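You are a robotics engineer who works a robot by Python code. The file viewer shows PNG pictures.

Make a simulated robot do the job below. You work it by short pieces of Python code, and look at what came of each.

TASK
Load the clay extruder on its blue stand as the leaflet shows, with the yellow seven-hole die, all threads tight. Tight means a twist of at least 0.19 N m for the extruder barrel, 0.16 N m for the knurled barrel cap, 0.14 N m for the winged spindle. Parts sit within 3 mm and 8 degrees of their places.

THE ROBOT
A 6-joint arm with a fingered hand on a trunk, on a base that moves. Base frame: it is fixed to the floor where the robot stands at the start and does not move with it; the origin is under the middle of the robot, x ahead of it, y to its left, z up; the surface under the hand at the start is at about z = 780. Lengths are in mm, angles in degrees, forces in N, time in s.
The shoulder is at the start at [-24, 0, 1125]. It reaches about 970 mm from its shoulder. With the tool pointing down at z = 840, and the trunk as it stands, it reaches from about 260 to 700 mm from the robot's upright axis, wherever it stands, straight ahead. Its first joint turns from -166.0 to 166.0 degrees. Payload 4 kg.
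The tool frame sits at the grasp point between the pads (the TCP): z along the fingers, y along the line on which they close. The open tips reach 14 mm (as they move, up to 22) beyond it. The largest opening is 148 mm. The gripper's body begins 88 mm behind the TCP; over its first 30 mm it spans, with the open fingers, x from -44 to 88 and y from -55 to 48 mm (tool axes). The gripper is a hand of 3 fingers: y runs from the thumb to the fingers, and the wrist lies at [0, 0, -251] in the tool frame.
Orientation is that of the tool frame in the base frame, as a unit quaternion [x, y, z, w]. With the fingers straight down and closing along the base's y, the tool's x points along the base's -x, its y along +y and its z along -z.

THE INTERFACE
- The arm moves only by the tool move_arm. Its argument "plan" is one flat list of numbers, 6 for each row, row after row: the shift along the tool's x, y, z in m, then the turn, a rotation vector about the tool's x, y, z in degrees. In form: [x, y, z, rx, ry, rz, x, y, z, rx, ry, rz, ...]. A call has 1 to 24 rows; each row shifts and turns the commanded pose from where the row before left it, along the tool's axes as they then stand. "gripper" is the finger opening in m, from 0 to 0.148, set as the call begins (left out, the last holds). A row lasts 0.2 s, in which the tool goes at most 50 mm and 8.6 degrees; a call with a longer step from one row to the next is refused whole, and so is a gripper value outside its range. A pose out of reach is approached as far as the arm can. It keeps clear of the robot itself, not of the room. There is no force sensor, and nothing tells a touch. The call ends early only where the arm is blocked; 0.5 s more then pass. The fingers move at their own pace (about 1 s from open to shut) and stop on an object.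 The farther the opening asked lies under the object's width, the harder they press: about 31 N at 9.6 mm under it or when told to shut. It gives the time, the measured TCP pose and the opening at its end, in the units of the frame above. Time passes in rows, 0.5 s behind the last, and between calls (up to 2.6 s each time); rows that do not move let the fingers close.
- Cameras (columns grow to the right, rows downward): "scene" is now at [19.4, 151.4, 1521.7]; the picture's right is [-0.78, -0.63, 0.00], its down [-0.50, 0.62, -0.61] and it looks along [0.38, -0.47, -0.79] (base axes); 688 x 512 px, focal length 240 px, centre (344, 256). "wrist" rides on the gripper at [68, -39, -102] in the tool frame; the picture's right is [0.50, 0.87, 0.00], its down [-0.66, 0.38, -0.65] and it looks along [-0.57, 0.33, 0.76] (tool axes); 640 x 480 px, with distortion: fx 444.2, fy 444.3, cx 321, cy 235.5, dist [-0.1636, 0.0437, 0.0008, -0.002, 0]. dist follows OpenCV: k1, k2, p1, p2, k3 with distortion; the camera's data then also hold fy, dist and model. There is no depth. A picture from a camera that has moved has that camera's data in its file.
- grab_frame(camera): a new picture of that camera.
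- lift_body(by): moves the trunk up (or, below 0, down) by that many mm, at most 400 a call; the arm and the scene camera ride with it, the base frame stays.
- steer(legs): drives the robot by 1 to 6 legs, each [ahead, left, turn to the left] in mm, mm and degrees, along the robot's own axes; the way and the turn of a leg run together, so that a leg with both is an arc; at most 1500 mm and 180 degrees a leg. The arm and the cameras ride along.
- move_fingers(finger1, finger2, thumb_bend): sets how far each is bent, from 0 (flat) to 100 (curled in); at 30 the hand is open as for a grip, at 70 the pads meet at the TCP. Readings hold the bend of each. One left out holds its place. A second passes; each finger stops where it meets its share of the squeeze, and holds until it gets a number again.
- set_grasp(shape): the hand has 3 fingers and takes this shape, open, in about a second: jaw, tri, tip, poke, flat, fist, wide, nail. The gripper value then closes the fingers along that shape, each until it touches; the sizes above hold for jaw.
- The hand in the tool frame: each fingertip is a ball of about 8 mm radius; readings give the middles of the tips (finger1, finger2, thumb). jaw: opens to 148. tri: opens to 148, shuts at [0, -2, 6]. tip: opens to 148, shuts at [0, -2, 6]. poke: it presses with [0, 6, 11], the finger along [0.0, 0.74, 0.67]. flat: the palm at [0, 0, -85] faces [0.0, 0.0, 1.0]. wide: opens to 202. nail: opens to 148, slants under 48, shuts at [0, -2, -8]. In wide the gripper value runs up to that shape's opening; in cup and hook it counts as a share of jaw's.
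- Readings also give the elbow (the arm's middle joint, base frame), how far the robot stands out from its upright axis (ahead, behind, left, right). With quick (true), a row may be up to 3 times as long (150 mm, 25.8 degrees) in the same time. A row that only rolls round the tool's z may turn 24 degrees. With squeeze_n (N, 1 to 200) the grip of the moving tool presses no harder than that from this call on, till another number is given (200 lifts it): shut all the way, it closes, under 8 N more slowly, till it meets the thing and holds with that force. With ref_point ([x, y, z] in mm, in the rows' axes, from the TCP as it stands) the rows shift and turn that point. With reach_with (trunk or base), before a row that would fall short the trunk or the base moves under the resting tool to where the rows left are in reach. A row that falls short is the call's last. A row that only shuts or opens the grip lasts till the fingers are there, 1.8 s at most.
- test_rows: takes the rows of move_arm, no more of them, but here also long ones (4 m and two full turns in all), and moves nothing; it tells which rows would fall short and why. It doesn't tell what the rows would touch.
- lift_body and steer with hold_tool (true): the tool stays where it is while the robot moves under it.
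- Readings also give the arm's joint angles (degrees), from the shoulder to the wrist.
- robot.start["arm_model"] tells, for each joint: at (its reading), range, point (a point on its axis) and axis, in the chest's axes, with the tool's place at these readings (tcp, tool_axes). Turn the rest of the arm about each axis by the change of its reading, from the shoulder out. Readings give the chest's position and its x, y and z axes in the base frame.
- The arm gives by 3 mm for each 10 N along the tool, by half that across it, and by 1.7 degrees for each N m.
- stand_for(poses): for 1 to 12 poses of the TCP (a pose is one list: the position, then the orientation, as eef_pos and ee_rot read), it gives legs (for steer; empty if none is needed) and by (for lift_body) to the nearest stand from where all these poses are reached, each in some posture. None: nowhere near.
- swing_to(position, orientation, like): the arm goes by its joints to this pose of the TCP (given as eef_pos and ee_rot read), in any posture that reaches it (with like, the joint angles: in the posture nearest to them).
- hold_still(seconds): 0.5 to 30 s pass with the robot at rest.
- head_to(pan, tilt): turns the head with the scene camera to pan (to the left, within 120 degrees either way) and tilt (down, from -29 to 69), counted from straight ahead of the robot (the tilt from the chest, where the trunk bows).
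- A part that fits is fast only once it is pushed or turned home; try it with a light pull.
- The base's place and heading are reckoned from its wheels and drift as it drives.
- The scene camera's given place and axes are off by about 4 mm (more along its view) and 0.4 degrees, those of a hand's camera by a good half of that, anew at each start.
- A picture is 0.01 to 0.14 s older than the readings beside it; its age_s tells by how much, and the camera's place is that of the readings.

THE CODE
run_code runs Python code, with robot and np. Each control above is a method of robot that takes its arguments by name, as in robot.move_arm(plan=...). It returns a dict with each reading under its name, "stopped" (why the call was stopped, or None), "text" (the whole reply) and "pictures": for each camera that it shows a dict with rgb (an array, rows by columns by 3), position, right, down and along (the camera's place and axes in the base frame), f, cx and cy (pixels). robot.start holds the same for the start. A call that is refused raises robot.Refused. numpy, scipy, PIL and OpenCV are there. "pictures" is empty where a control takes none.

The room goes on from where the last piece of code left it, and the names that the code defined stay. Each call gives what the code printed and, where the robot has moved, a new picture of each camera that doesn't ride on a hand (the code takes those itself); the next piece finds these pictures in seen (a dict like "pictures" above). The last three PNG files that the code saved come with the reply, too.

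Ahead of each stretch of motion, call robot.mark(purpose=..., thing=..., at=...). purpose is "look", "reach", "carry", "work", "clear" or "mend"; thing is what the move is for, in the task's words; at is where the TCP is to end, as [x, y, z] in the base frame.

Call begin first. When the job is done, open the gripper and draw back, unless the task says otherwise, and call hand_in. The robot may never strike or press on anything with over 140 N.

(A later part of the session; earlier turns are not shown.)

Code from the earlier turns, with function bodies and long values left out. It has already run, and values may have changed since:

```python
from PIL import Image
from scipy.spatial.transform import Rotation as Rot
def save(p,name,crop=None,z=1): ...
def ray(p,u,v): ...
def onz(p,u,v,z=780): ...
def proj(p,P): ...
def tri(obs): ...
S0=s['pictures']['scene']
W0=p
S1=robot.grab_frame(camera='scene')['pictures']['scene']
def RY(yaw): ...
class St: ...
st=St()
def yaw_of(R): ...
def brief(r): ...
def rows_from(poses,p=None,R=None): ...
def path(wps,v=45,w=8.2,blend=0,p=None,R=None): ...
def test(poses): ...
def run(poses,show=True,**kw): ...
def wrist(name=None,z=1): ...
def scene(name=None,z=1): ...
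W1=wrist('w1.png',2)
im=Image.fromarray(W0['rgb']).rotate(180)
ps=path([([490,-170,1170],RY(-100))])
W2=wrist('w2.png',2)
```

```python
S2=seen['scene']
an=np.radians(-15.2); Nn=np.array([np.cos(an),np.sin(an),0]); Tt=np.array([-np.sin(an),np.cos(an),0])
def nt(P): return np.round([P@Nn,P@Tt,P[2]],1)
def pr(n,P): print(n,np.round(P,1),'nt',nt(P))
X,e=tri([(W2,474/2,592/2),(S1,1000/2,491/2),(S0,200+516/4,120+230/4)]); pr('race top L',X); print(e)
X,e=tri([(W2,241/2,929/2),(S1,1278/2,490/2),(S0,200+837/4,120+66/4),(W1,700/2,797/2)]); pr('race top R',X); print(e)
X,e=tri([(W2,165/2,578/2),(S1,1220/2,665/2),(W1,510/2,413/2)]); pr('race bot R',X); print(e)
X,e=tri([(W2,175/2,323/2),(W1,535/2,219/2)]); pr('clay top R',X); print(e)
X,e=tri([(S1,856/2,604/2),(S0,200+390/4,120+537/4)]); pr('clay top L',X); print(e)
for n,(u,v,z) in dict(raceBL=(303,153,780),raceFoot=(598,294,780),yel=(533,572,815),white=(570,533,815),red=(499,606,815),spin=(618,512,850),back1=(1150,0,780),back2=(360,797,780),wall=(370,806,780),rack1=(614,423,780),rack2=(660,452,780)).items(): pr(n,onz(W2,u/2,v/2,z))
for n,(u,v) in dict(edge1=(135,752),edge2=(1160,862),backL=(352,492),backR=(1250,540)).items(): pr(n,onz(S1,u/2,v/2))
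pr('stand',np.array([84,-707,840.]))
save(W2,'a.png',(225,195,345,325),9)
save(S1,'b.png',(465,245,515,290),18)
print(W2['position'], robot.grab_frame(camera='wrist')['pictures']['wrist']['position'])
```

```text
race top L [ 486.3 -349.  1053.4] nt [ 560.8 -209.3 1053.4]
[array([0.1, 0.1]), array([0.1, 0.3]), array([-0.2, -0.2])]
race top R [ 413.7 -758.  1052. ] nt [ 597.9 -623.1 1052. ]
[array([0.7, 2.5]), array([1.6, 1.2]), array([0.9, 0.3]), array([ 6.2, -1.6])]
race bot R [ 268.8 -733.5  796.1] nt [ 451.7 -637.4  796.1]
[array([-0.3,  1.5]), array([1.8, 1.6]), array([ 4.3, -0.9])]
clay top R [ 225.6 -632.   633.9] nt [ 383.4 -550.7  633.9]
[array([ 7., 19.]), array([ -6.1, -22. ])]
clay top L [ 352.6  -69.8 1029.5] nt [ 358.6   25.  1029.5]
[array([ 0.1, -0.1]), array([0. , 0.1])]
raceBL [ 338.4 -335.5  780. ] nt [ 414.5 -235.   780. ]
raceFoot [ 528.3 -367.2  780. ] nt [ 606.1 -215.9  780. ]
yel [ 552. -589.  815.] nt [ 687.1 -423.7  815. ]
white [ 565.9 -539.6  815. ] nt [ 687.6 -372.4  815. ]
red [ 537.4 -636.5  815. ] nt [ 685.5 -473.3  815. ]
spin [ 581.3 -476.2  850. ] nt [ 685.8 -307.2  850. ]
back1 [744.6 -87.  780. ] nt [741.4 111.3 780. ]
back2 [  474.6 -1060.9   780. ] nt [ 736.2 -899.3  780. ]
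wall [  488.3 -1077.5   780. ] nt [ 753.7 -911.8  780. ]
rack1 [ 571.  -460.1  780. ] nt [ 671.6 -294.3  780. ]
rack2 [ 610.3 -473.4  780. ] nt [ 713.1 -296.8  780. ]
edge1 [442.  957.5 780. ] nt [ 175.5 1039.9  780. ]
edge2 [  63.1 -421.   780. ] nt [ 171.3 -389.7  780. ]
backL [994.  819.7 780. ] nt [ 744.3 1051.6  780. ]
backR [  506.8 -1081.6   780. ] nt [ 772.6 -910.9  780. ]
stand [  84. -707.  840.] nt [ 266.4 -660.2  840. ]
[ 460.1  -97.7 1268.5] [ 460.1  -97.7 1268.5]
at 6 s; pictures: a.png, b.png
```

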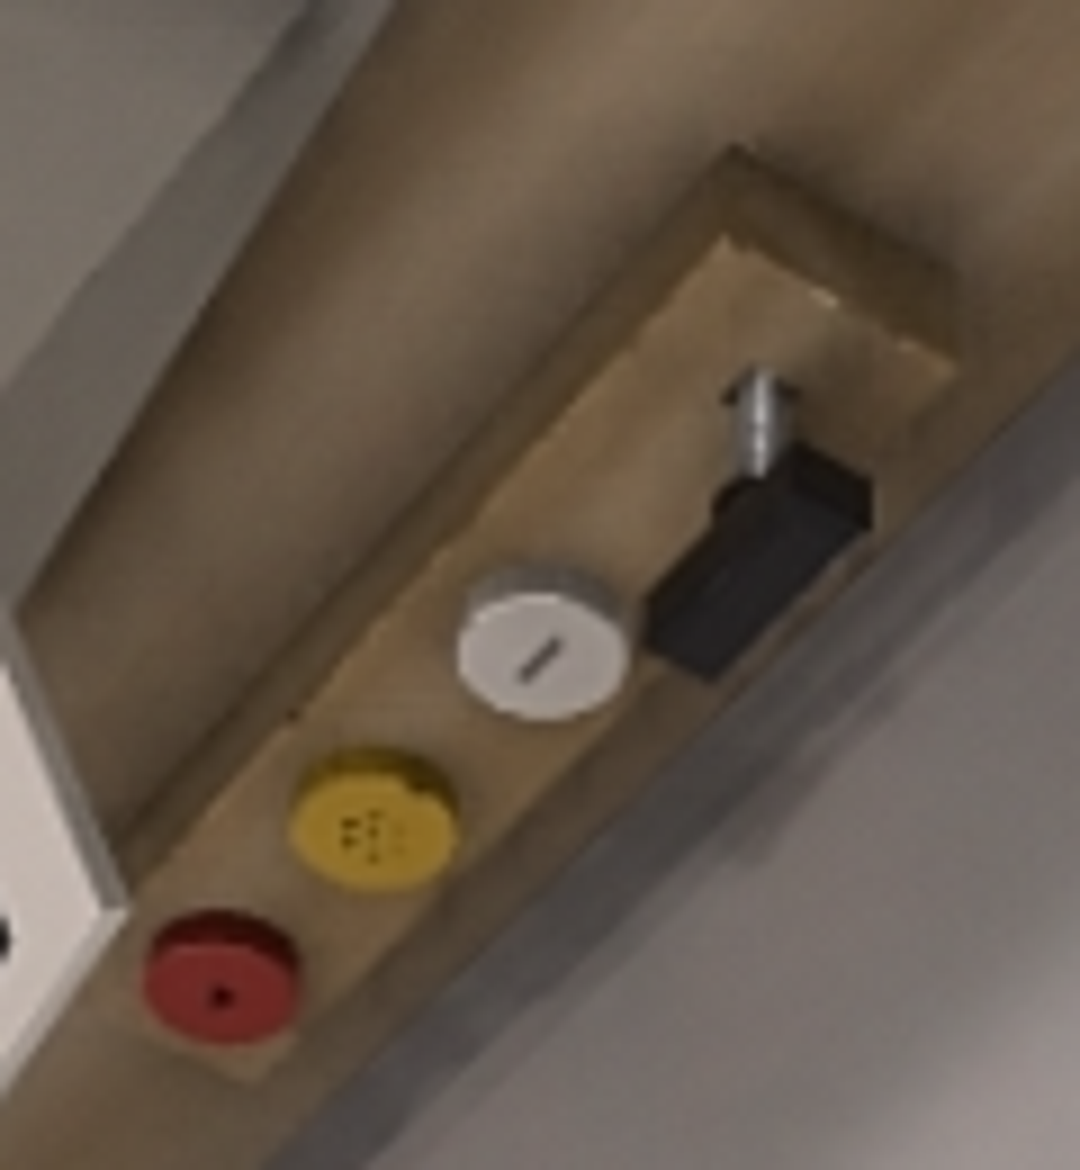

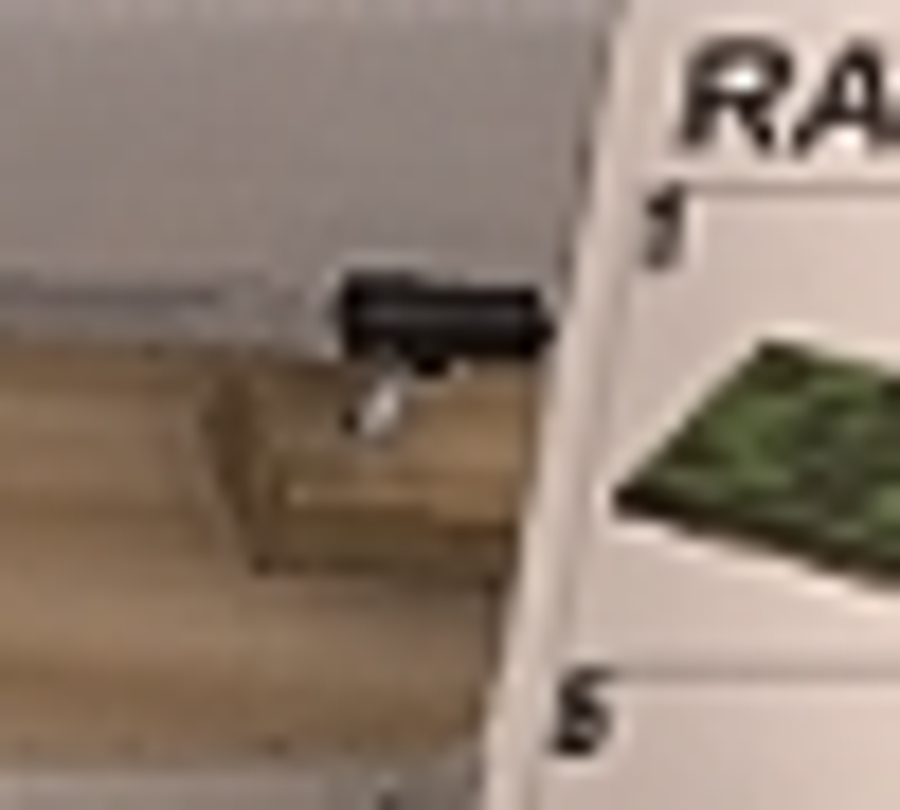

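```python
robot.mark(purpose='look',thing='room between trunk and table',at=[490,-170,1170])
r=robot.head_to(pan=-40,tilt=69); brief(r); print(r['text'])
S3=scene('s3.png',2)
print({a:b for a,b in S3.items() if a!='rgb'})
def pose(n,t,z,yaw): 
    P=n*Nn+t*Tt; return [float(P[0]),float(P[1]),float(z)]+[float(x) for x in RY(yaw).as_quat()]
print(robot.stand_for(poses=[pose(687,-424,816,-105),pose(266,-660,850,-105),pose(266,-660,1080,-105),pose(662,153,820,-15),pose(571,157,850,-15),pose(391,180,800,-15),pose(288,69,800,-15)])['text'])
```

```text
t 7.8 pos [487.0, -172.8, 1166.4] yaw -99.7 z [-0.002, -0.001, -1.0] gap 147.8 stop None
   cmd [ 490. -170. 1170.] err [-3.  -2.8 -3.6] roterr [-0.07  0.09  0.34] J [20.2, 17.9, 0.0, 76.3, 2.7, 78.8, -10.9] tips [[71.4, 40.8, 5.5], [-70.7, 40.5, 5.5], [-0.2, -82.0, 5.5]]
time: 7.8
eef_pos: [487.0, -172.8, 1166.4]
ee_rot: [0.764, 0.645, -0.001, 0.0]
finger_gap: 147.8
shape: jaw
bend: [30.0, 30.0, 30.0]
fingertips: [[71.4, 40.8, 5.5], [-70.7, 40.5, 5.5], [-0.2, -82.0, 5.5]]
joint angles: [20.2, 17.9, 0.0, 76.3, 2.7, 78.8, -10.9]
elbow: [162.3, -54.9, 1445.4]
trunk travel left (down, up): [-275.0, 42.0]
robot x, y, heading: [2.3, -0.7, 0.0]
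stands out: [550.0, 278.0, 340.0, 260.0]
chest position: [-53.4, -0.5, 1130.7]
chest axes: [[0.9912, 0.0, -0.1322], [0.0, 1.0, 0.0], [0.1322, 0.0, 0.9912]]
head pan, tilt: [-40.0, 68.8]
{'position': array([  15.4,  173.9, 1503. ]), 'right': array([-0.64, -0.77,  0.  ]), 'down': array([-0.71,  0.6 , -0.36]), 'along': array([ 0.28, -0.23, -0.93]), 'f': 239.6, 'cx': 344.0, 'cy': 256.0, 'age_s': 0.048}
legs: [[75.0, -225.0, 0.0], [0.0, 0.0, 15.0]]
by: -200.0
at 8 s; pictures: scene, s3.png
```

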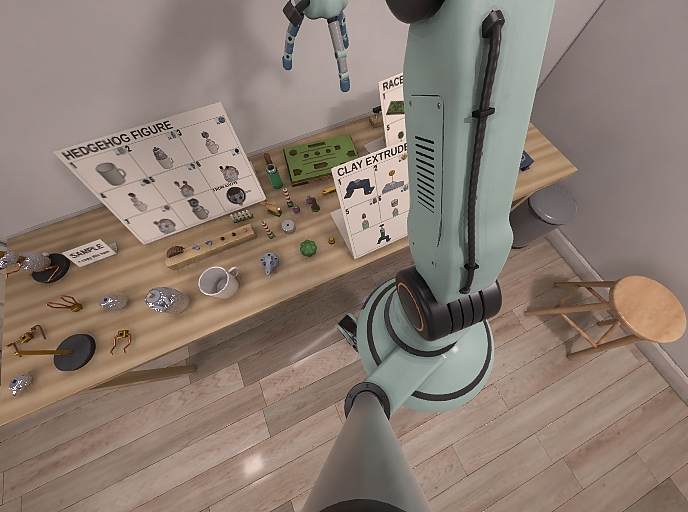

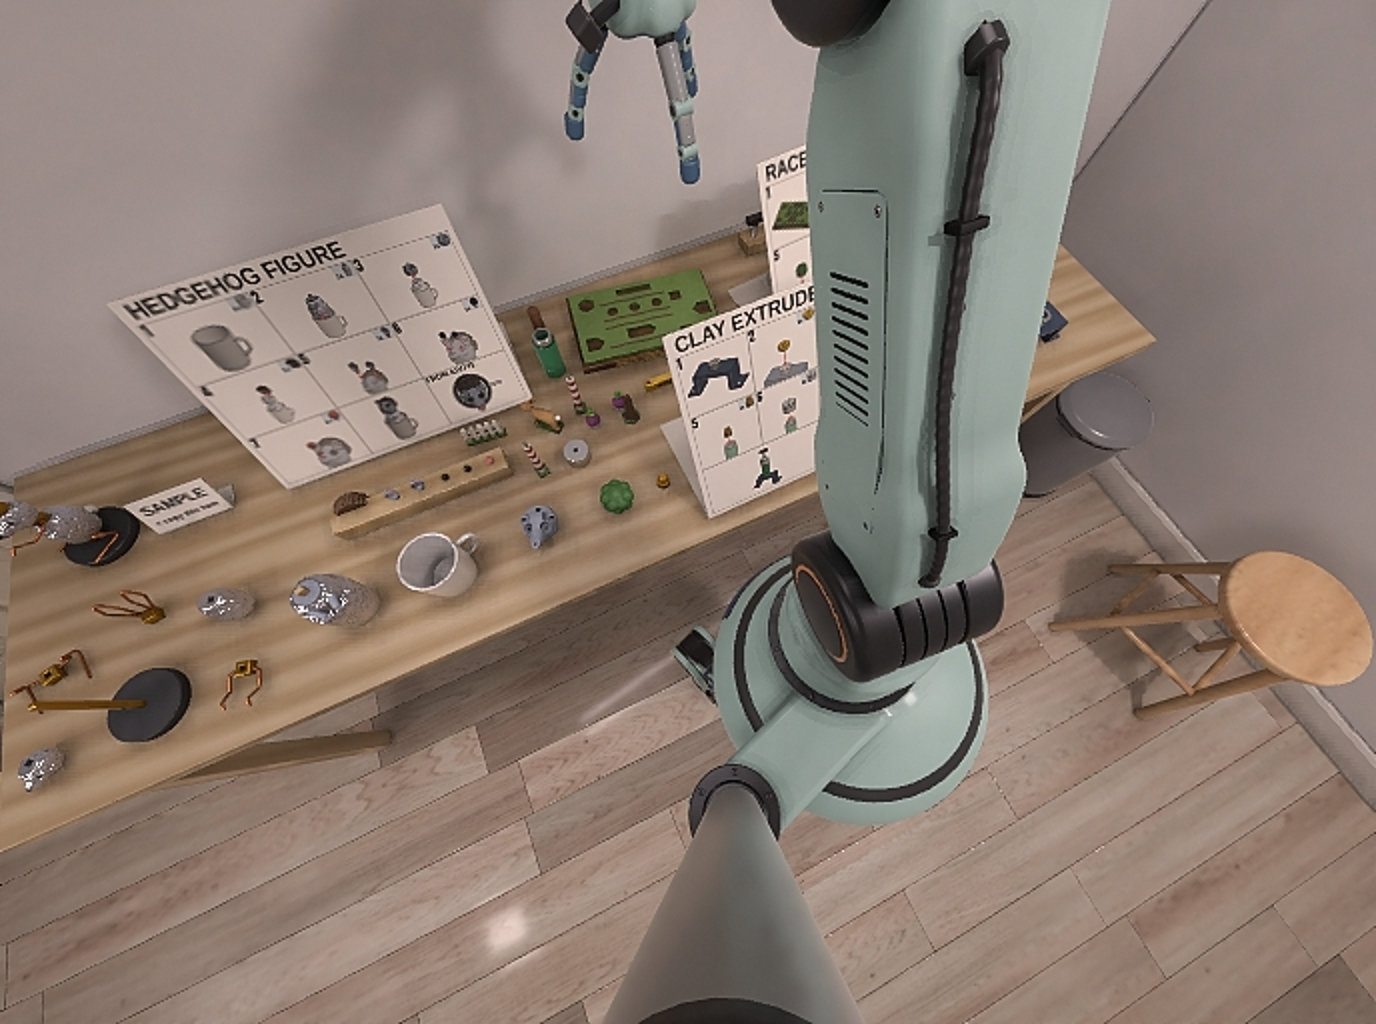

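```python
from scipy.optimize import least_squares
def fitc(P):
    P=np.array(P)[:,:2];A=np.c_[2*P,np.ones(len(P))];c=np.linalg.lstsq(A,(P**2).sum(1),rcond=None)[0];r=np.sqrt(c[2]+c[0]**2+c[1]**2)
    return c[:2],r,np.abs(np.linalg.norm(P-c[:2],axis=1)-r).max()
cz=np.array([0.1322,0,0.9912]);cx_=np.array([0.9912,0,-0.1322]);C=np.array([-53.4,-0.5,1130.7])
def onplane(p,u,v,P0,n):
    o,d=ray(p,u,v);return o+d*((P0-o)@n)/(d@n)
outer=[(788,558),(750,583),(722,630),(714,680),(728,735),(830,818),(880,823),(940,800),(980,750),(989,700),(978,648)]
ring=[(782,580),(750,610),(738,655),(745,705),(830,790),(880,797),(935,780),(968,740),(979,695),(972,655)]
for nm,pts in (('outer',outer),('ring',ring)):
  for h in (-200,-250,-300,-350,-400,-450,-500,-600):
    P=[onplane(S3,u/2,v/2,C+h*cz,cz)-C for u,v in pts];P=[[q@cx_,q[1]] for q in P]
    print(nm,h,*fitc(P))
for n,(u,v,z) in dict(wheel=(680,650,150),bin=(1103,410,400),bin2=(1103,410,300),stool=(1295,615,450),stoolleg=(1052,627,0),legL=(390,738,0),wallR=(1200,560,0),wallR2=(1340,760,0),corner=(1155,341,780),ed=(0,848,780),ed2=(800,500,780)).items(): pr(n,onz(S3,u/2,v/2,z))
save(S3,'a.png',(320,250,520,430),6)
```

```text
outer -200 [ 2.51 18.16] 148.2900520339667 3.328452806749624
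outer -250 [1.09 4.64] 161.11488453718476 3.6163133149626105
outer -300 [-0.33 -8.87] 173.93971704040274 3.904173823175597
outer -350 [ -1.76 -22.38] 186.76454954362066 4.192034331387788
outer -400 [ -3.18 -35.9 ] 199.58938204683875 4.479894839601087
outer -450 [ -4.6  -49.41] 212.41421455005676 4.7677553478143295
outer -500 [ -6.03 -62.92] 225.2390470532747 5.055615856027401
outer -600 [ -8.88 -89.95] 250.8887120597109 5.631336872453659
ring -200 [-0.15  8.25] 130.2204392530041 3.890670483979818
ring -250 [-1.8  -6.12] 141.48252527299357 4.227154264232496
ring -300 [ -3.46 -20.49] 152.74461129298314 4.563638044485231
ring -350 [ -5.11 -34.86] 164.00669731297265 4.900121824737852
ring -400 [ -6.77 -49.23] 175.26878333296213 5.23660560499053
ring -450 [ -8.42 -63.6 ] 186.5308693529514 5.5730893852424686
ring -500 [-10.07 -77.96] 197.79295537294095 5.909573165495345
ring -600 [ -13.38 -106.7 ] 220.31712741292017 6.582540726001071
wheel [121.8 113.1 150. ] nt [ 87.9 141.1 150. ]
bin [ -149.2 -1144.8   400. ] nt [  156.1 -1143.8   400. ]
bin2 [ -164.1 -1264.3   300. ] nt [  173.1 -1263.1   300. ]
stool [-704.7 -945.4  450. ] nt [ -432.2 -1097.1   450. ]
stoolleg [-549.3 -814.4    0. ] nt [-316.6 -929.9    0. ]
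legL [477.6 892.4   0. ] nt [226.9 986.4   0. ]
wallR [ -731.6 -1363.      0. ] nt [ -348.6 -1507.2     0. ]
wallR2 [-1283.5 -1121.      0. ] nt [ -944.7 -1418.3     0. ]
corner [ -69.6 -898.8  780. ] nt [ 168.4 -885.6  780. ]
ed [441.  959.5 780. ] nt [ 174.  1041.6  780. ]
ed2 [ 128.4 -159.6  780. ] nt [ 165.7 -120.4  780. ]
at 8 s; pictures: a.png
```

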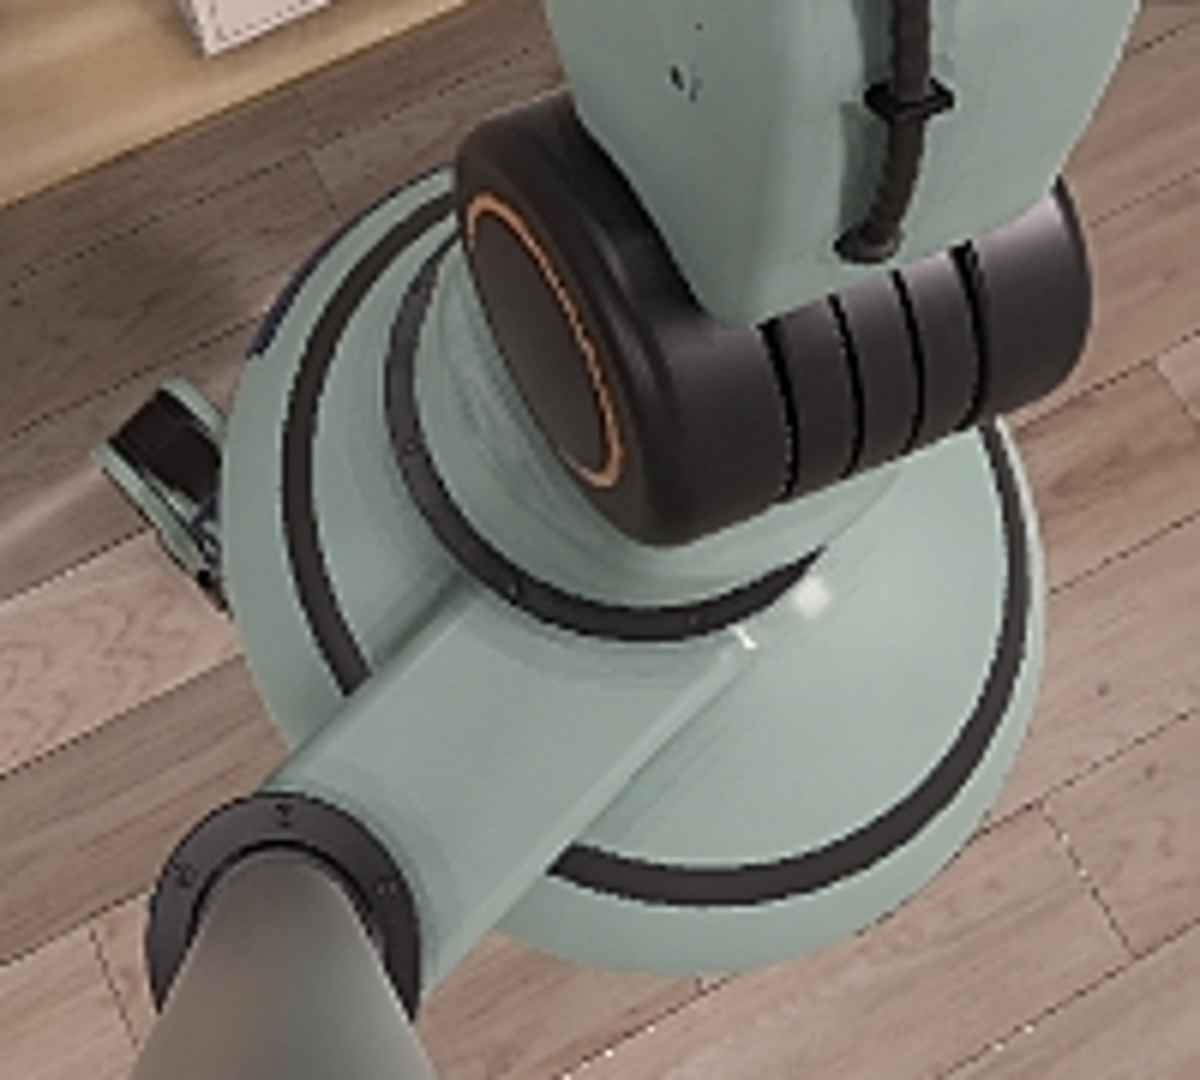

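```python
def vline(obs):
    A=np.zeros((2,2));b=np.zeros(2)
    for p,u,v in obs:
        o,d=ray(p,u,v);d=d[:2]/np.linalg.norm(d[:2]);M=np.eye(2)-np.outer(d,d);A+=M;b+=M@o[:2]
    X=np.linalg.solve(A,b);return np.r_[X,0]
pr('wall corner',vline([(W1,463/2,640/2),(W1,413/2,955/2),(W2,236/2,935/2),(S3,1210/2,0),(S3,1075/2,185/2)]))
pr('wall corner',vline([(W1,463/2,640/2),(W1,413/2,955/2),(S3,1210/2,0),(S3,1075/2,185/2)]))
X,e=tri([(S1,717/2,433/2),(S0,187,211),(S3,442/2,204/2)]); pr('hedge top R',X); print(e)
for p,u,v in [(S1,710/2,591/2),(S0,236,290),(S3,532/2,400/2)]: pr('hedge bot R',onz(p,u,v,783))
X,e=tri([(S1,856/2,604/2),(S0,200+390/4,120+537/4),(S3,662/2,335/2)]); pr('clay top L',X); print(e)
for p,u,v in [(S1,828/2,803/2),(S0,200+540/4,120+868/4),(S3,710/2,517/2)]: pr('clay bot L',onz(p,u,v,783))
for p,u,v in [(S1,330+540/7,240+680/7),(S0,200+414/4,120+695/4),(S3,661/2,425/2)]: pr('clay foot L',onz(p,u,v,783))
def W(n,t,z): return n*Nn+t*Tt+np.array([0,0,z])
def tiltR(yaw,az,tilt):
    # tool z leans towards azimuth az (wrist moves the other way)
    ax=np.array([np.sin(np.radians(az)),-np.cos(np.radians(az)),0])
    return Rot.from_rotvec(ax*np.radians(tilt))*RY(yaw)
print(tiltR(0,0,10).as_matrix()[:,2])
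def emul(B,h,P,R):
    Z=Rot.from_euler('z',-h,degrees=True); return Z.apply(P-B)+np.array([2.3,-0.7,0]),Z*R
tg=dict(die=(W(687,-424,816),RY(-105)),stand=(W(266,-660,850),RY(-170)),standhi=(W(266,-660,1100),RY(-170)),barrel=(W(571,157,850),RY(-60)),barrelhi=(W(571,157,1000),RY(-60)),clay=(W(662,153,820),tiltR(-60,20,15)),cap=(W(391,180,800),RY(-50)),piston=(W(288,69,800),RY(-50)),pistonhi=(W(288,69,1120),RY(-50)),mid=(W(350,-250,1170),RY(-105)))
for h in (-15,0,15):
    B=W(72,-255,0)
    for k,(P,R) in tg.items():
        q=emul(B,h,P,R)
        mid=(np.array([q[0][0],q[0][1],1170.]),q[1])
        rr=robot.test_rows(plan=[float(x) for x in np.concatenate(rows_from([mid,q]))])
        print(h,k,rr['text'].split('\nfingertips')[0][:250])
```

```text
wall corner [  347.9 -1527.9     0. ] nt [  736.4 -1383.3     0. ]
wall corner [  335.2 -1448.1     0. ] nt [  703.2 -1309.6     0. ]
hedge top R [ 736.4   22.2 1027.8] nt [ 704.8  214.5 1027.8]
[array([0. , 0.1]), array([-0.5, -0.3]), array([0.3, 0.4])]
hedge bot R [574.9  61.  783. ] nt [538.8 209.6 783. ]
hedge bot R [573.8  65.6 783. ] nt [536.5 213.7 783. ]
hedge bot R [569.5  69.9 783. ] nt [531.2 216.8 783. ]
clay top L [ 344.2  -62.7 1043.9] nt [ 348.6   29.7 1043.9]
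[array([ 0.2, -0.2]), array([-0.6,  0. ]), array([0.5, 0.4])]
clay bot L [199.9 -25.9 783. ] nt [199.7  27.4 783. ]
clay bot L [197.7 -25.9 783. ] nt [197.6  26.9 783. ]
clay bot L [199.7 -26.7 783. ] nt [199.7  26.6 783. ]
clay foot L [381.3 -74.2 783. ] nt [387.5  28.4 783. ]
clay foot L [379.3 -72.  783. ] nt [384.9  30.  783. ]
clay foot L [382.9 -73.2 783. ] nt [388.7  29.8 783. ]
[ 0.17  0.   -0.98]
-15 die every row is in reach
-15 stand every row is in reach
-15 standhi every row is in reach
-15 barrel would fall short: row 1 (row 1: the arm is stretched; short by 5.0 mm and 0.0 degrees; another posture of the arm reaches the last pose; with reach_with the robot looks for a place from which the rows are in reach)
-15 barrelhi would fall short: row 1 (row 1: the arm is stretched; short by 5.0 mm and 0.0 degrees; another posture of the arm reaches the last pose; with reach_with the robot looks for a place from which the rows are in reach)
-15 clay would fall short: row 1 (row 1: the arm is stretched; short by 12.0 mm and 1.0 degrees; another posture of the arm reaches the last pose; with reach_with the robot looks for a place from which the rows are in reach)
-15 cap every row is in reach
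-15 piston would fall short: row 1, 2 (row 1: the arm would meet the robot's body; short by 328.0 mm and 37.0 degrees; another posture of the arm reaches the last pose; with reach_with the robot looks for a place from which the rows are in reach)
-15 pistonhi would fall short: row 1, 2 (row 1: the arm would meet the robot's body; short by 328.0 mm and 37.0 degrees; no clear posture reaches the last pose from here; it does with the base 100.0 mm ahead and 0.0 to the left; it does with the tool turned by [-
-15 mid would fall short: row 1, 2 (row 1: the arm would meet the robot's body; short by 106.0 mm and 4.0 degrees; another posture of the arm reaches the last pose; with reach_with the robot looks for a place from which the rows are in reach)
0 die every row is in reach
0 stand every row is in reach
0 standhi every row is in reach
0 barrel would fall short: row 1 (row 1: the arm is stretched; short by 13.0 mm and 1.0 degrees; another posture of the arm reaches the last pose; with reach_with the robot looks for a place from which the rows are in reach)
0 barrelhi would fall short: row 1 (row 1: the arm is stretched; short by 13.0 mm and 1.0 degrees; another posture of the arm reaches the last pose; with reach_with the robot looks for a place from which the rows are in reach)
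0 clay would fall short: row 1 (row 1: the arm is stretched; short by 20.0 mm and 2.0 degrees; another posture of the arm reaches the last pose; with reach_with the robot looks for a place from which the rows are in reach)
0 cap every row is in reach
0 piston would fall short: row 1, 2 (row 1: the arm would meet the robot's body; short by 192.0 mm and 20.0 degrees; another posture of the arm reaches the last pose; with reach_with the robot looks for a place from which the rows are in reach)
0 pistonhi would fall short: row 1, 2 (row 1: the arm would meet the robot's body; short by 192.0 mm and 20.0 degrees; no clear posture reaches the last pose from here; it does with the base 100.0 mm ahead and 0.0 to the left; it does with the tool turned by [-
0 mid would fall short: row 1, 2 (row 1: the arm would meet the robot's body; short by 83.0 mm and 2.0 degrees; another posture of the arm reaches the last pose; with reach_with the robot looks for a place from which the rows are in reach)
15 die every row is in reach
15 stand every row is in reach
15 standhi every row is in reach
15 barrel would fall short: row 1 (row 1: the arm is stretched; short by 14.0 mm and 1.0 degrees; another posture of the arm reaches the last pose; with reach_with the robot looks for a place from which the rows are in reach)
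15 barrelhi would fall short: row 1 (row 1: the arm is stretched; short by 14.0 mm and 1.0 degrees; another posture of the arm reaches the last pose; with reach_with the robot looks for a place from which the rows are in reach)
15 clay would fall short: row 1 (row 1: the arm is stretched; short by 20.0 mm and 2.0 degrees; another posture of the arm reaches the last pose; with reach_with the robot looks for a place from which the rows are in reach)
15 cap every row is in reach
15 piston would fall short: row 1 (row 1: the arm would meet the robot's body; short by 44.0 mm and 4.0 degrees; another posture of the arm reaches the last pose; with reach_with the robot looks for a place from which the rows are in reach)
15 pistonhi would fall short: row 1 (row 1: the arm would meet the robot's body; short by 44.0 mm and 4.0 degrees; another posture of the arm reaches the last pose; with reach_with the robot looks for a place from which the rows are in reach)
15 mid would fall short: row 1, 2 (row 1: the arm would meet the robot's body; short by 78.0 mm and 6.0 degrees; no clear posture reaches the last pose from here; it does with the base 0.0 mm ahead and 100.0 to the left; it does with the tool turned by [-14
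at 8 s; pictures: scene
```

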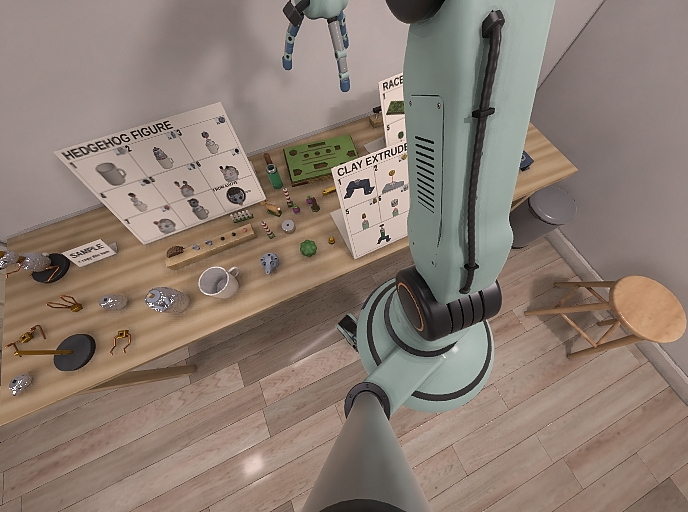

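```python
SH=np.array([-24,0,1126.])
def tq(poses):
    return robot.test_rows(plan=[float(x) for x in np.concatenate(rows_from(poses))])
def pol(az,r,z): return np.array([SH[0]+r*np.cos(np.radians(az)),r*np.sin(np.radians(az)),z])
import re
for z in (800,1130,1200):
  for az in (-80,-60,-30,0,20,35,50,65):
    ps=[(pol(a,600,1130),RY(a-90)) for a in np.linspace(-20,az,4)[1:]]
    rs=list(range(600,240,-25))
    ps+=[(pol(az,r,z),RY(az-90)) for r in rs]
    t=tq(ps)['text']
    m=re.search(r'short: row (\d+)',t)
    print(z,az,'ok' if not m else ('min r',rs[max(int(m.group(1))-5,0)],int(m.group(1)),t[t.find('('):][:60]))
for p,u,v in [(W1,463/2,640/2),(W1,413/2,955/2),(W2,236/2,935/2),(S3,1210/2,0),(S3,1075/2,185/2)]:
    o,d=ray(p,u,v); print([round(float((o+d*(tt-o@Tt)/(d@Tt))@Nn)) for tt in (-1400,-1450,-1500,-1550)])
```

```text
800 -80 ('min r', 275, 18, '(row 18: joint 3 at its end (1 is at the shoulder); short by')
800 -60 ('min r', 275, 18, '(row 18: joint 3 at its end (1 is at the shoulder); short by')
800 -30 ('min r', 275, 18, '(row 18: joint 3 at its end (1 is at the shoulder); short by')
800 0 ('min r', 275, 18, '(row 18: joint 3 at its end (1 is at the shoulder); short by')
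800 20 ('min r', 325, 16, "(row 16: the arm can't take that pose from this posture; sho")
800 35 ('min r', 275, 18, '(row 18: joint 3 at its end (1 is at the shoulder); short by')
800 50 ('min r', 275, 18, '(row 18: joint 3 at its end (1 is at the shoulder); short by')
800 65 ('min r', 275, 18, '(row 18: joint 3 at its end (1 is at the shoulder); short by')
1130 -80 ('min r', 325, 16, "(row 16: the arm would meet the robot's body; short by 3.0 m")
1130 -60 ('min r', 325, 16, "(row 16: the arm would meet the robot's body; short by 20.0 ")
1130 -30 ('min r', 375, 14, "(row 14: the arm would meet the robot's body; short by 7.0 m")
1130 0 ('min r', 400, 13, "(row 13: the arm would meet the robot's body; short by 14.0 ")
1130 20 ('min r', 425, 12, "(row 12: the arm would meet the robot's body; short by 5.0 m")
1130 35 ('min r', 425, 12, "(row 12: the arm would meet the robot's body; short by 17.0 ")
1130 50 ('min r', 450, 11, "(row 11: the arm would meet the robot's body; short by 24.0 ")
1130 65 ('min r', 525, 8, "(row 8: the arm would meet the robot's body; short by 4.0 mm")
1200 -80 ('min r', 325, 16, "(row 16: the arm would meet the robot's body; short by 20.0 ")
1200 -60 ('min r', 350, 15, "(row 15: the arm would meet the robot's body; short by 14.0 ")
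1200 -30 ('min r', 375, 14, "(row 14: the arm would meet the robot's body; short by 25.0 ")
1200 0 ('min r', 425, 12, "(row 12: the arm would meet the robot's body; short by 7.0 m")
1200 20 ('min r', 425, 12, "(row 12: the arm would meet the robot's body; short by 21.0 ")
1200 35 ('min r', 450, 11, "(row 11: the arm would meet the robot's body; short by 9.0 m")
1200 50 ('min r', 475, 10, "(row 10: the arm would meet the robot's body; short by 17.0 ")
1200 65 ('min r', 525, 8, "(row 8: the arm would meet the robot's body; short by 20.0 m")
[735, 754, 773, 792]
[742, 761, 781, 800]
[743, 752, 762, 771]
[752, 777, 802, 827]
[743, 768, 793, 817]
at 8 s; pictures: scene
```

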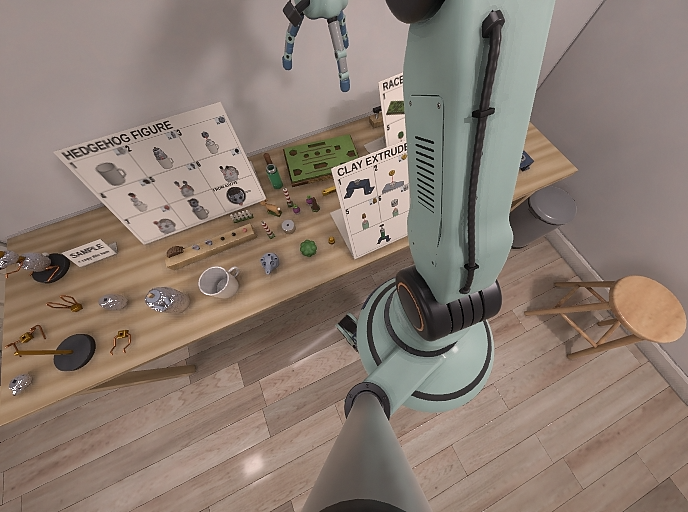

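```python
for z in (50,150,300,450,600,750):
    print(z,[np.round(onz(S1,u/2,v/2,z)[:2]) for u,v in [(712,935),(760,922),(818,906),(865,898)]])
def arm(B,P,R):
    sh=B+np.array([-26.3,0,1126.7]); wr=P+R.apply([0,0,-251]); d=wr-sh; D=np.linalg.norm(d); a,b=376.3,347.6
    beta=np.degrees(np.arccos(np.clip((b*b+D*D-a*a)/(2*b*D),-1,1)))
    h=np.hypot(*d[:2]); slope=beta+6.3+np.degrees(np.arctan2(-d[2],h))
    u=np.r_[-d[:2]/h*np.cos(np.radians(slope)),np.sin(np.radians(slope))]
    return wr,u,D,slope
E0,E1=np.array([486.3,-349,1053.4]),np.array([413.7,-758,1053.])
def clear(B,P,R):
    wr,u,D,slope=arm(B,P,R)
    e=(E1-E0)/np.linalg.norm(E1-E0); n=np.cross(u,e); n/=np.linalg.norm(n)
    return round(D),round(slope),round(abs((E0-wr)@n))
for nb,tb in [(60,-255),(70,-255),(70,-300),(70,-400),(60,-220)]:
    print(nb,tb,clear(W(nb,tb,0),*tg['die']),clear(W(nb,tb,0),W(686,-320,850),RY(0)),arm(W(nb,tb,0),*tg['clay'])[2],arm(W(nb,tb,0),*tg['barrel'])[2])
# forearm size from the scene picture
im=Image.fromarray(S2['rgb']).crop((400,40,688,260)).resize((1440,1100),Image.BICUBIC)
from PIL import ImageDraw
dr=ImageDraw.Draw(im)
wr,u,D,slope=arm(np.array([2.3,-0.7,0]),np.array([487,-172.8,1166.4]),RY(-100))
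side=np.cross([0,0,1],u);side/=np.linalg.norm(side);up=np.cross(u,side)
print(side,up,slope)
for k in (0,50,100,150,200):
    pts=[wr+u*k+side*a*45+up*b*45 for a,b in [(1,1),(1,-1),(-1,-1),(-1,1),(1,1)]]
    q=(proj(S2,np.array(pts))-[400,40])*5
    dr.line([tuple(x) for x in q],fill='red')
im.save('a.png')
```

```text
50 [array([134., 125.]), array([137.,   8.]), array([ 141., -137.]), array([ 136., -254.])]
150 [array([129., 129.]), array([132.,  21.]), array([ 135., -114.]), array([ 130., -224.])]
300 [array([121., 137.]), array([123.,  40.]), array([126., -81.]), array([ 122., -179.])]
450 [array([112., 144.]), array([115.,  59.]), array([117., -47.]), array([ 113., -133.])]
600 [array([104., 151.]), array([106.,  78.]), array([109., -13.]), array([105., -87.])]
750 [array([ 96., 158.]), array([98., 97.]), array([100.,  20.]), array([ 97., -42.])]
60 -255 (675, 33, 72) (654, 35, 105) 690.2251869143323 681.0561111072166
70 -255 (665, 36, 75) (645, 37, 108) 681.9273444726836 673.2086064515166
70 -300 (656, 38, 77) (642, 37, 108) 707.8278500377209 702.0936045757971
70 -400 (645, 40, 79) (648, 36, 106) 771.69291752256 771.8254625664321
60 -220 (684, 31, 70) (659, 34, 105) 671.7249555197533 660.1058522681097
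[-0.32 -0.95  0.  ] [ 0.19 -0.06  0.98] 11.62754832472207
at 8 s; pictures: a.png
```

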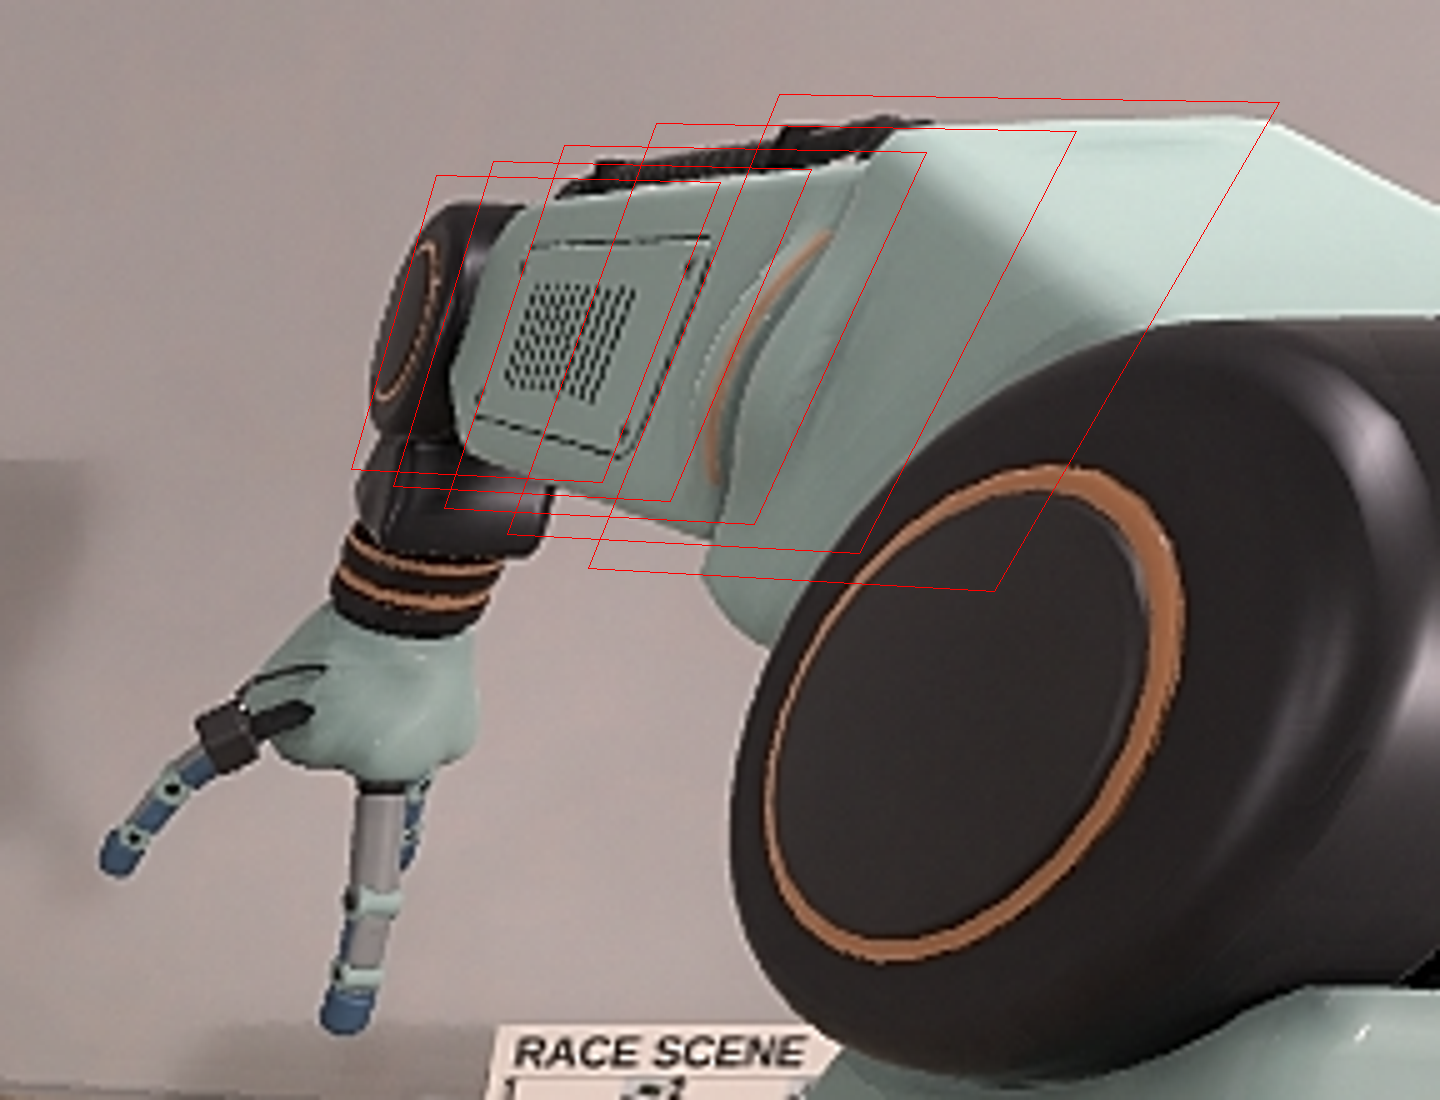

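```python
robot.mark(purpose='reach',thing='yellow seven-hole die',at=[552,-589,822])
r=robot.steer(legs=[[-6,-262,0]]); print(r['text'])
W3=wrist('w3.png',2)
print(W3['position'])
```

```text
time: 10.9
eef_pos: [480.5, -445.9, 1167.7]
ee_rot: [0.766, 0.643, 0.0, 0.0]
finger_gap: 147.8
shape: jaw
bend: [30.0, 30.0, 30.0]
fingertips: [[71.4, 40.8, 5.5], [-70.7, 40.5, 5.5], [-0.2, -82.0, 5.5]]
joint angles: [20.2, 17.9, 0.0, 76.1, 2.7, 78.9, -10.9]
elbow: [154.9, -328.0, 1447.0]
trunk travel left (down, up): [-275.0, 42.0]
robot x, y, heading: [-6.8, -271.4, -0.1]
stands out: [551.0, 278.0, 341.0, 260.0]
chest position: [-59.4, -271.8, 1128.8]
chest axes: [[0.9912, -0.0026, -0.1322], [0.0026, 1.0, -0.0002], [0.1322, -0.0001, 0.9912]]
head pan, tilt: [-40.0, 68.8]
[ 454.  -373.  1269.4]
at 11 s; pictures: scene, w3.png
```

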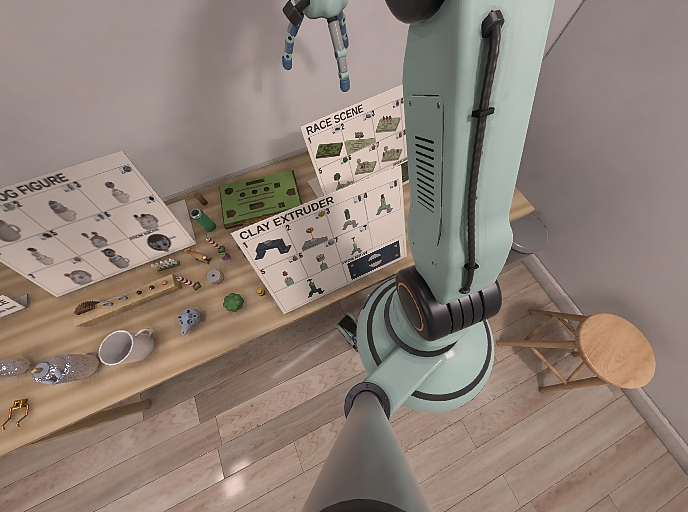

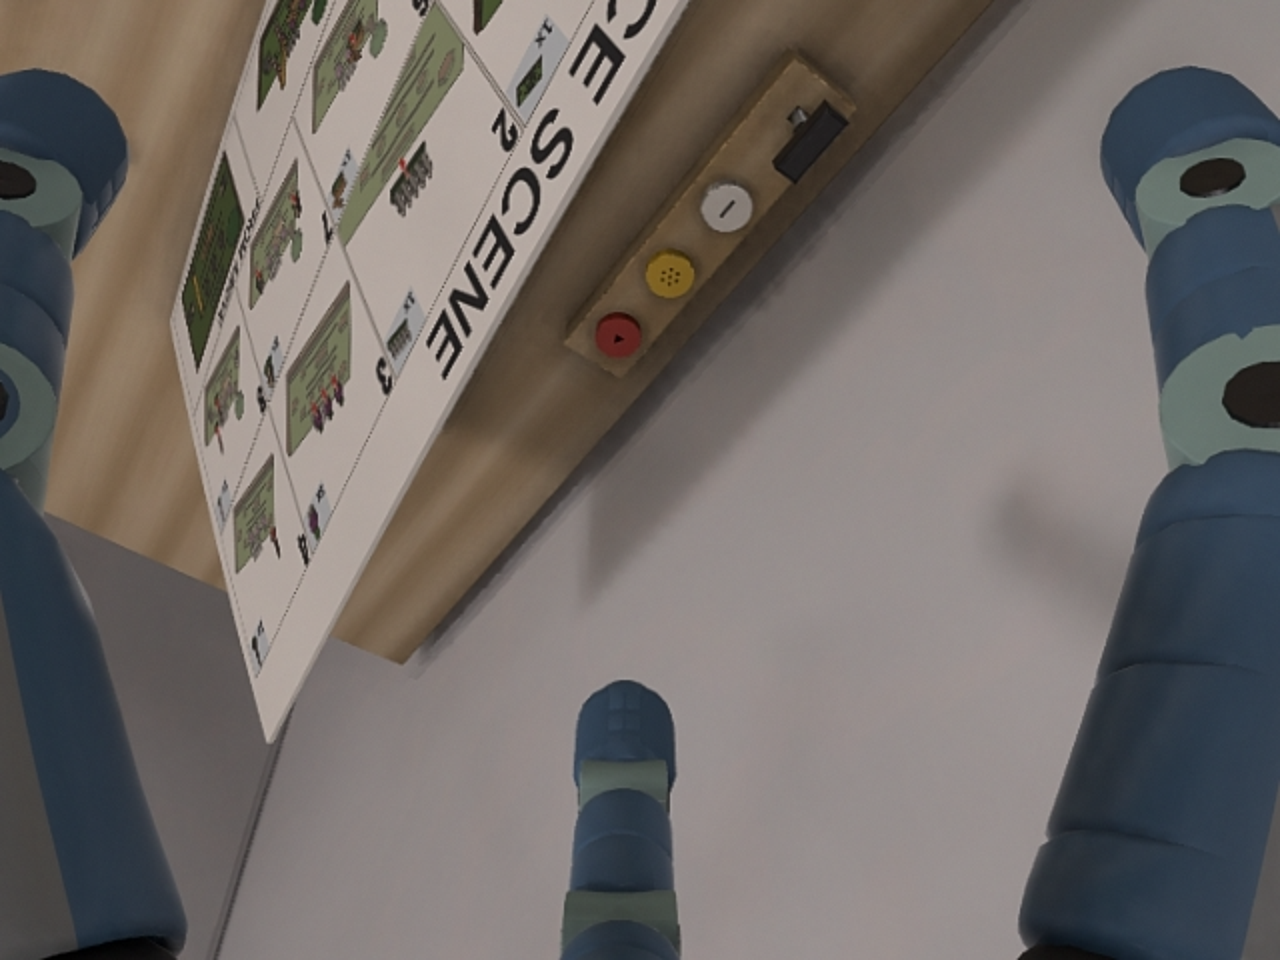

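```python
S4=seen['scene']
for n,a,b in [('yel',(533,574),(670,276)),('white',(570,535),(727,209)),('red',(499,609),(618,338)),('raceTR',(241,929),(270,742)),('raceBR',(165,578),(170,320)),('rackcorner',(612,443),(797,59)),('tablecorner',(360,797),(404,664))]:
    X,e=tri([(W2,a[0]/2,a[1]/2),(W3,b[0]/2,b[1]/2)]);pr(n,X);print(e)
for n,a,b in [('clayBL',(355,258.5),(283,314)),('hedgeBR',(266,200),(196,244.5)),('piston',(331.5,241),(260.5,292.5))]:
    pr(n,onz(S3,*a,783));pr(n,onz(S4,*b,783))
save(W3,'a.png',(270,10,440,200),6)
save(S4,'b.png',(170,170,330,330),7)
```

```text
yel [ 555.2 -602.2  805. ] nt [ 693.6 -435.5  805. ]
[array([0.3, 0.2]), array([-0.4, -0.2])]
white [ 569.6 -551.6  804.9] nt [ 694.3 -383.   804.9]
[array([0.4, 0.2]), array([-0.5, -0.3])]
red [ 540.9 -653.9  803.5] nt [ 693.4 -489.2  803.5]
[array([0.3, 0.2]), array([-0.4, -0.2])]
raceTR [ 410.4 -788.9 1038.6] nt [ 602.8 -653.7 1038.6]
[array([0.6, 0.1]), array([-0.8, -0.1])]
raceBR [ 261.  -753.7  778.3] nt [ 449.5 -658.8  778.3]
[array([-0.6,  0. ]), array([0.8, 0. ])]
rackcorner [ 572.  -463.5  798.3] nt [ 673.5 -297.3  798.3]
[array([0.5, 0.3]), array([-0.7, -0.3])]
tablecorner [  475.1 -1069.5   775.7] nt [ 738.9 -907.5  775.7]
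[array([0.1, 0.1]), array([-0.2, -0.1])]
clayBL [199.7 -26.7 783. ] nt [199.7  26.6 783. ]
clayBL [198.4 -22.5 783. ] nt [197.4  30.3 783. ]
hedgeBR [569.5  69.9 783. ] nt [531.2 216.8 783. ]
hedgeBR [566.7  67.4 783. ] nt [529.2 213.6 783. ]
piston [296.2  -7.6 783. ] nt [287.8  70.3 783. ]
piston [295.3  -7.  783. ] nt [286.9  70.7 783. ]
at 11 s; pictures: a.png, b.png
```

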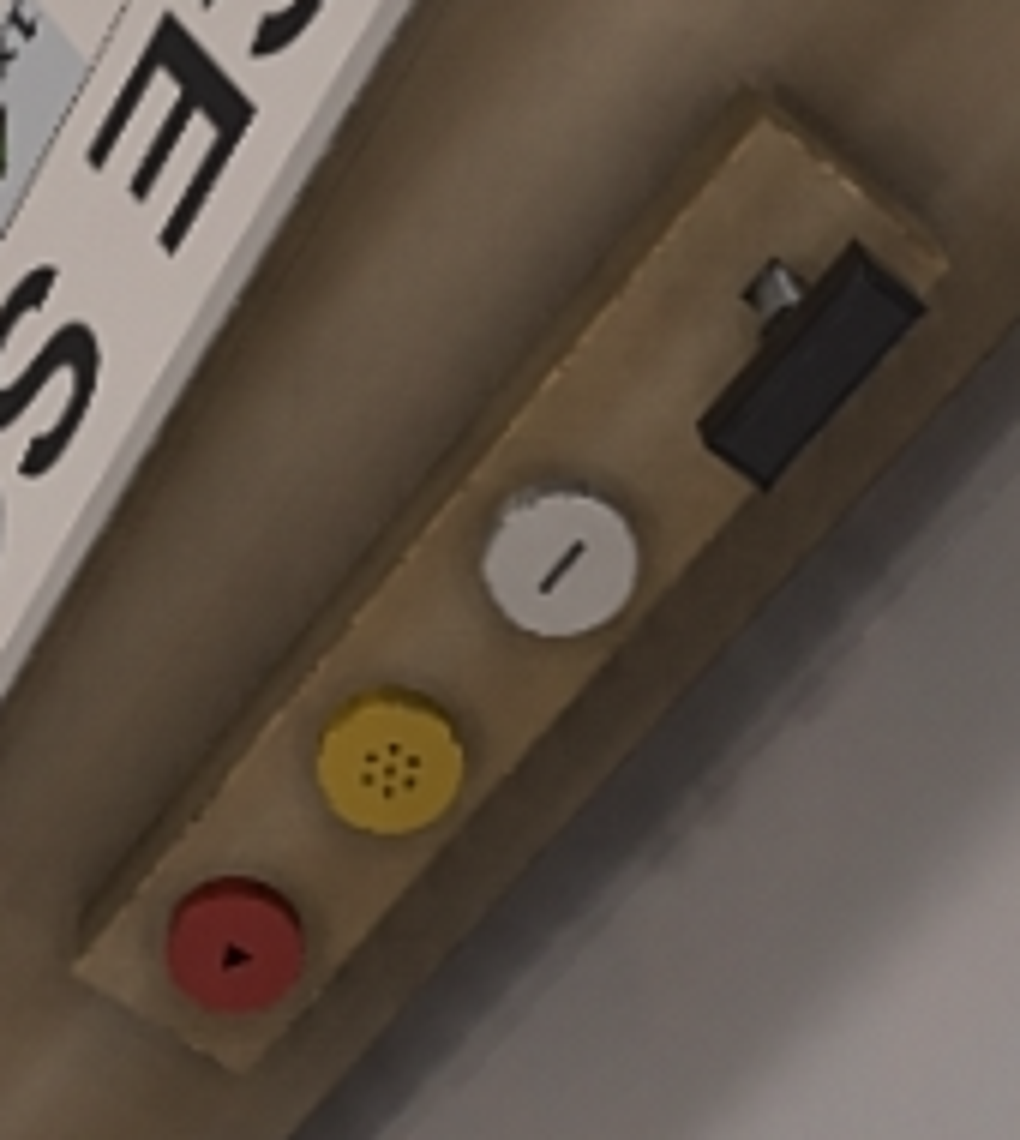

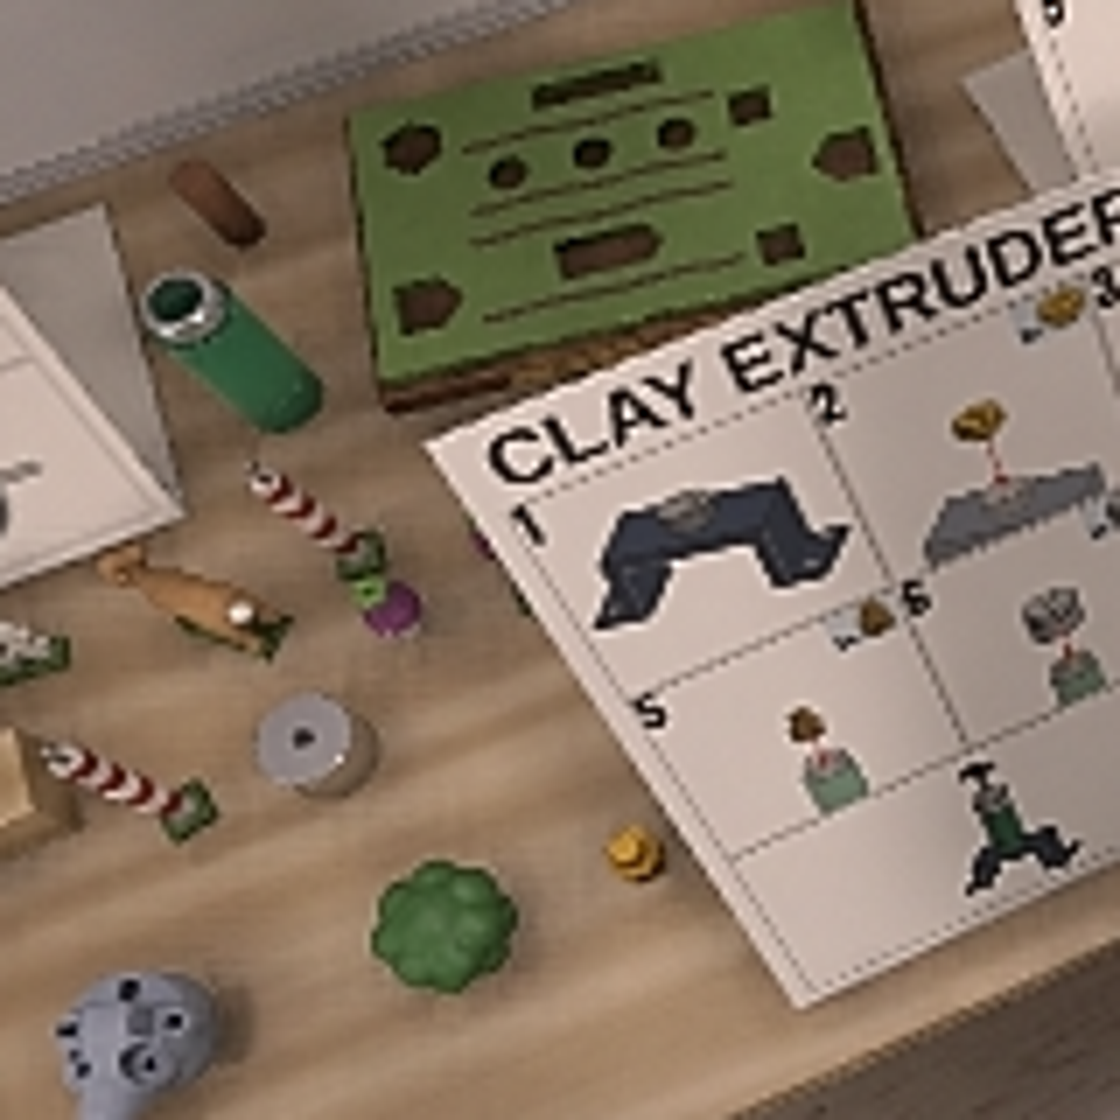

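```python
def sync(r=None):
    r=r or st.last
    st.p=np.array(r['eef_pos'],float); st.R=Rot.from_quat(r['ee_rot'])
st.last=r; sync()
ps=path([([552,-598,1125],RY(-105)),([552,-598,905],RY(-105))],blend=0.8,v=42)
test(ps)
r=run(ps,gripper=0.046); print(r['stands out'],r['chest position'])
W4=wrist('w4.png',2)
```

```text
every row is in reach
fingertips at the last pose, as now bent (base frame): [[609.0, -540.0, 899.0], [573.0, -677.0, 899.0], [472.0, -577.0, 899.0]]
t 13.3 pos [549.9, -598.6, 900.2] yaw -104.7 z [0.0, 0.0, -1.0] gap 41.1 stop None
   cmd [ 552. -598.  905.] err [-2.1 -0.6 -4.8] roterr [0.  0.  0.3] J [29.6, 53.3, 0.0, 58.1, 4.3, 62.2, -16.8] tips [[17.9, 11.7, 2.7], [-17.9, 9.3, 2.5], [-0.5, -25.9, 3.7]]
[613.0, 278.0, 340.0, 390.0] [-59.5, -272.3, 1128.8]
at 13 s; pictures: scene, w4.png
```

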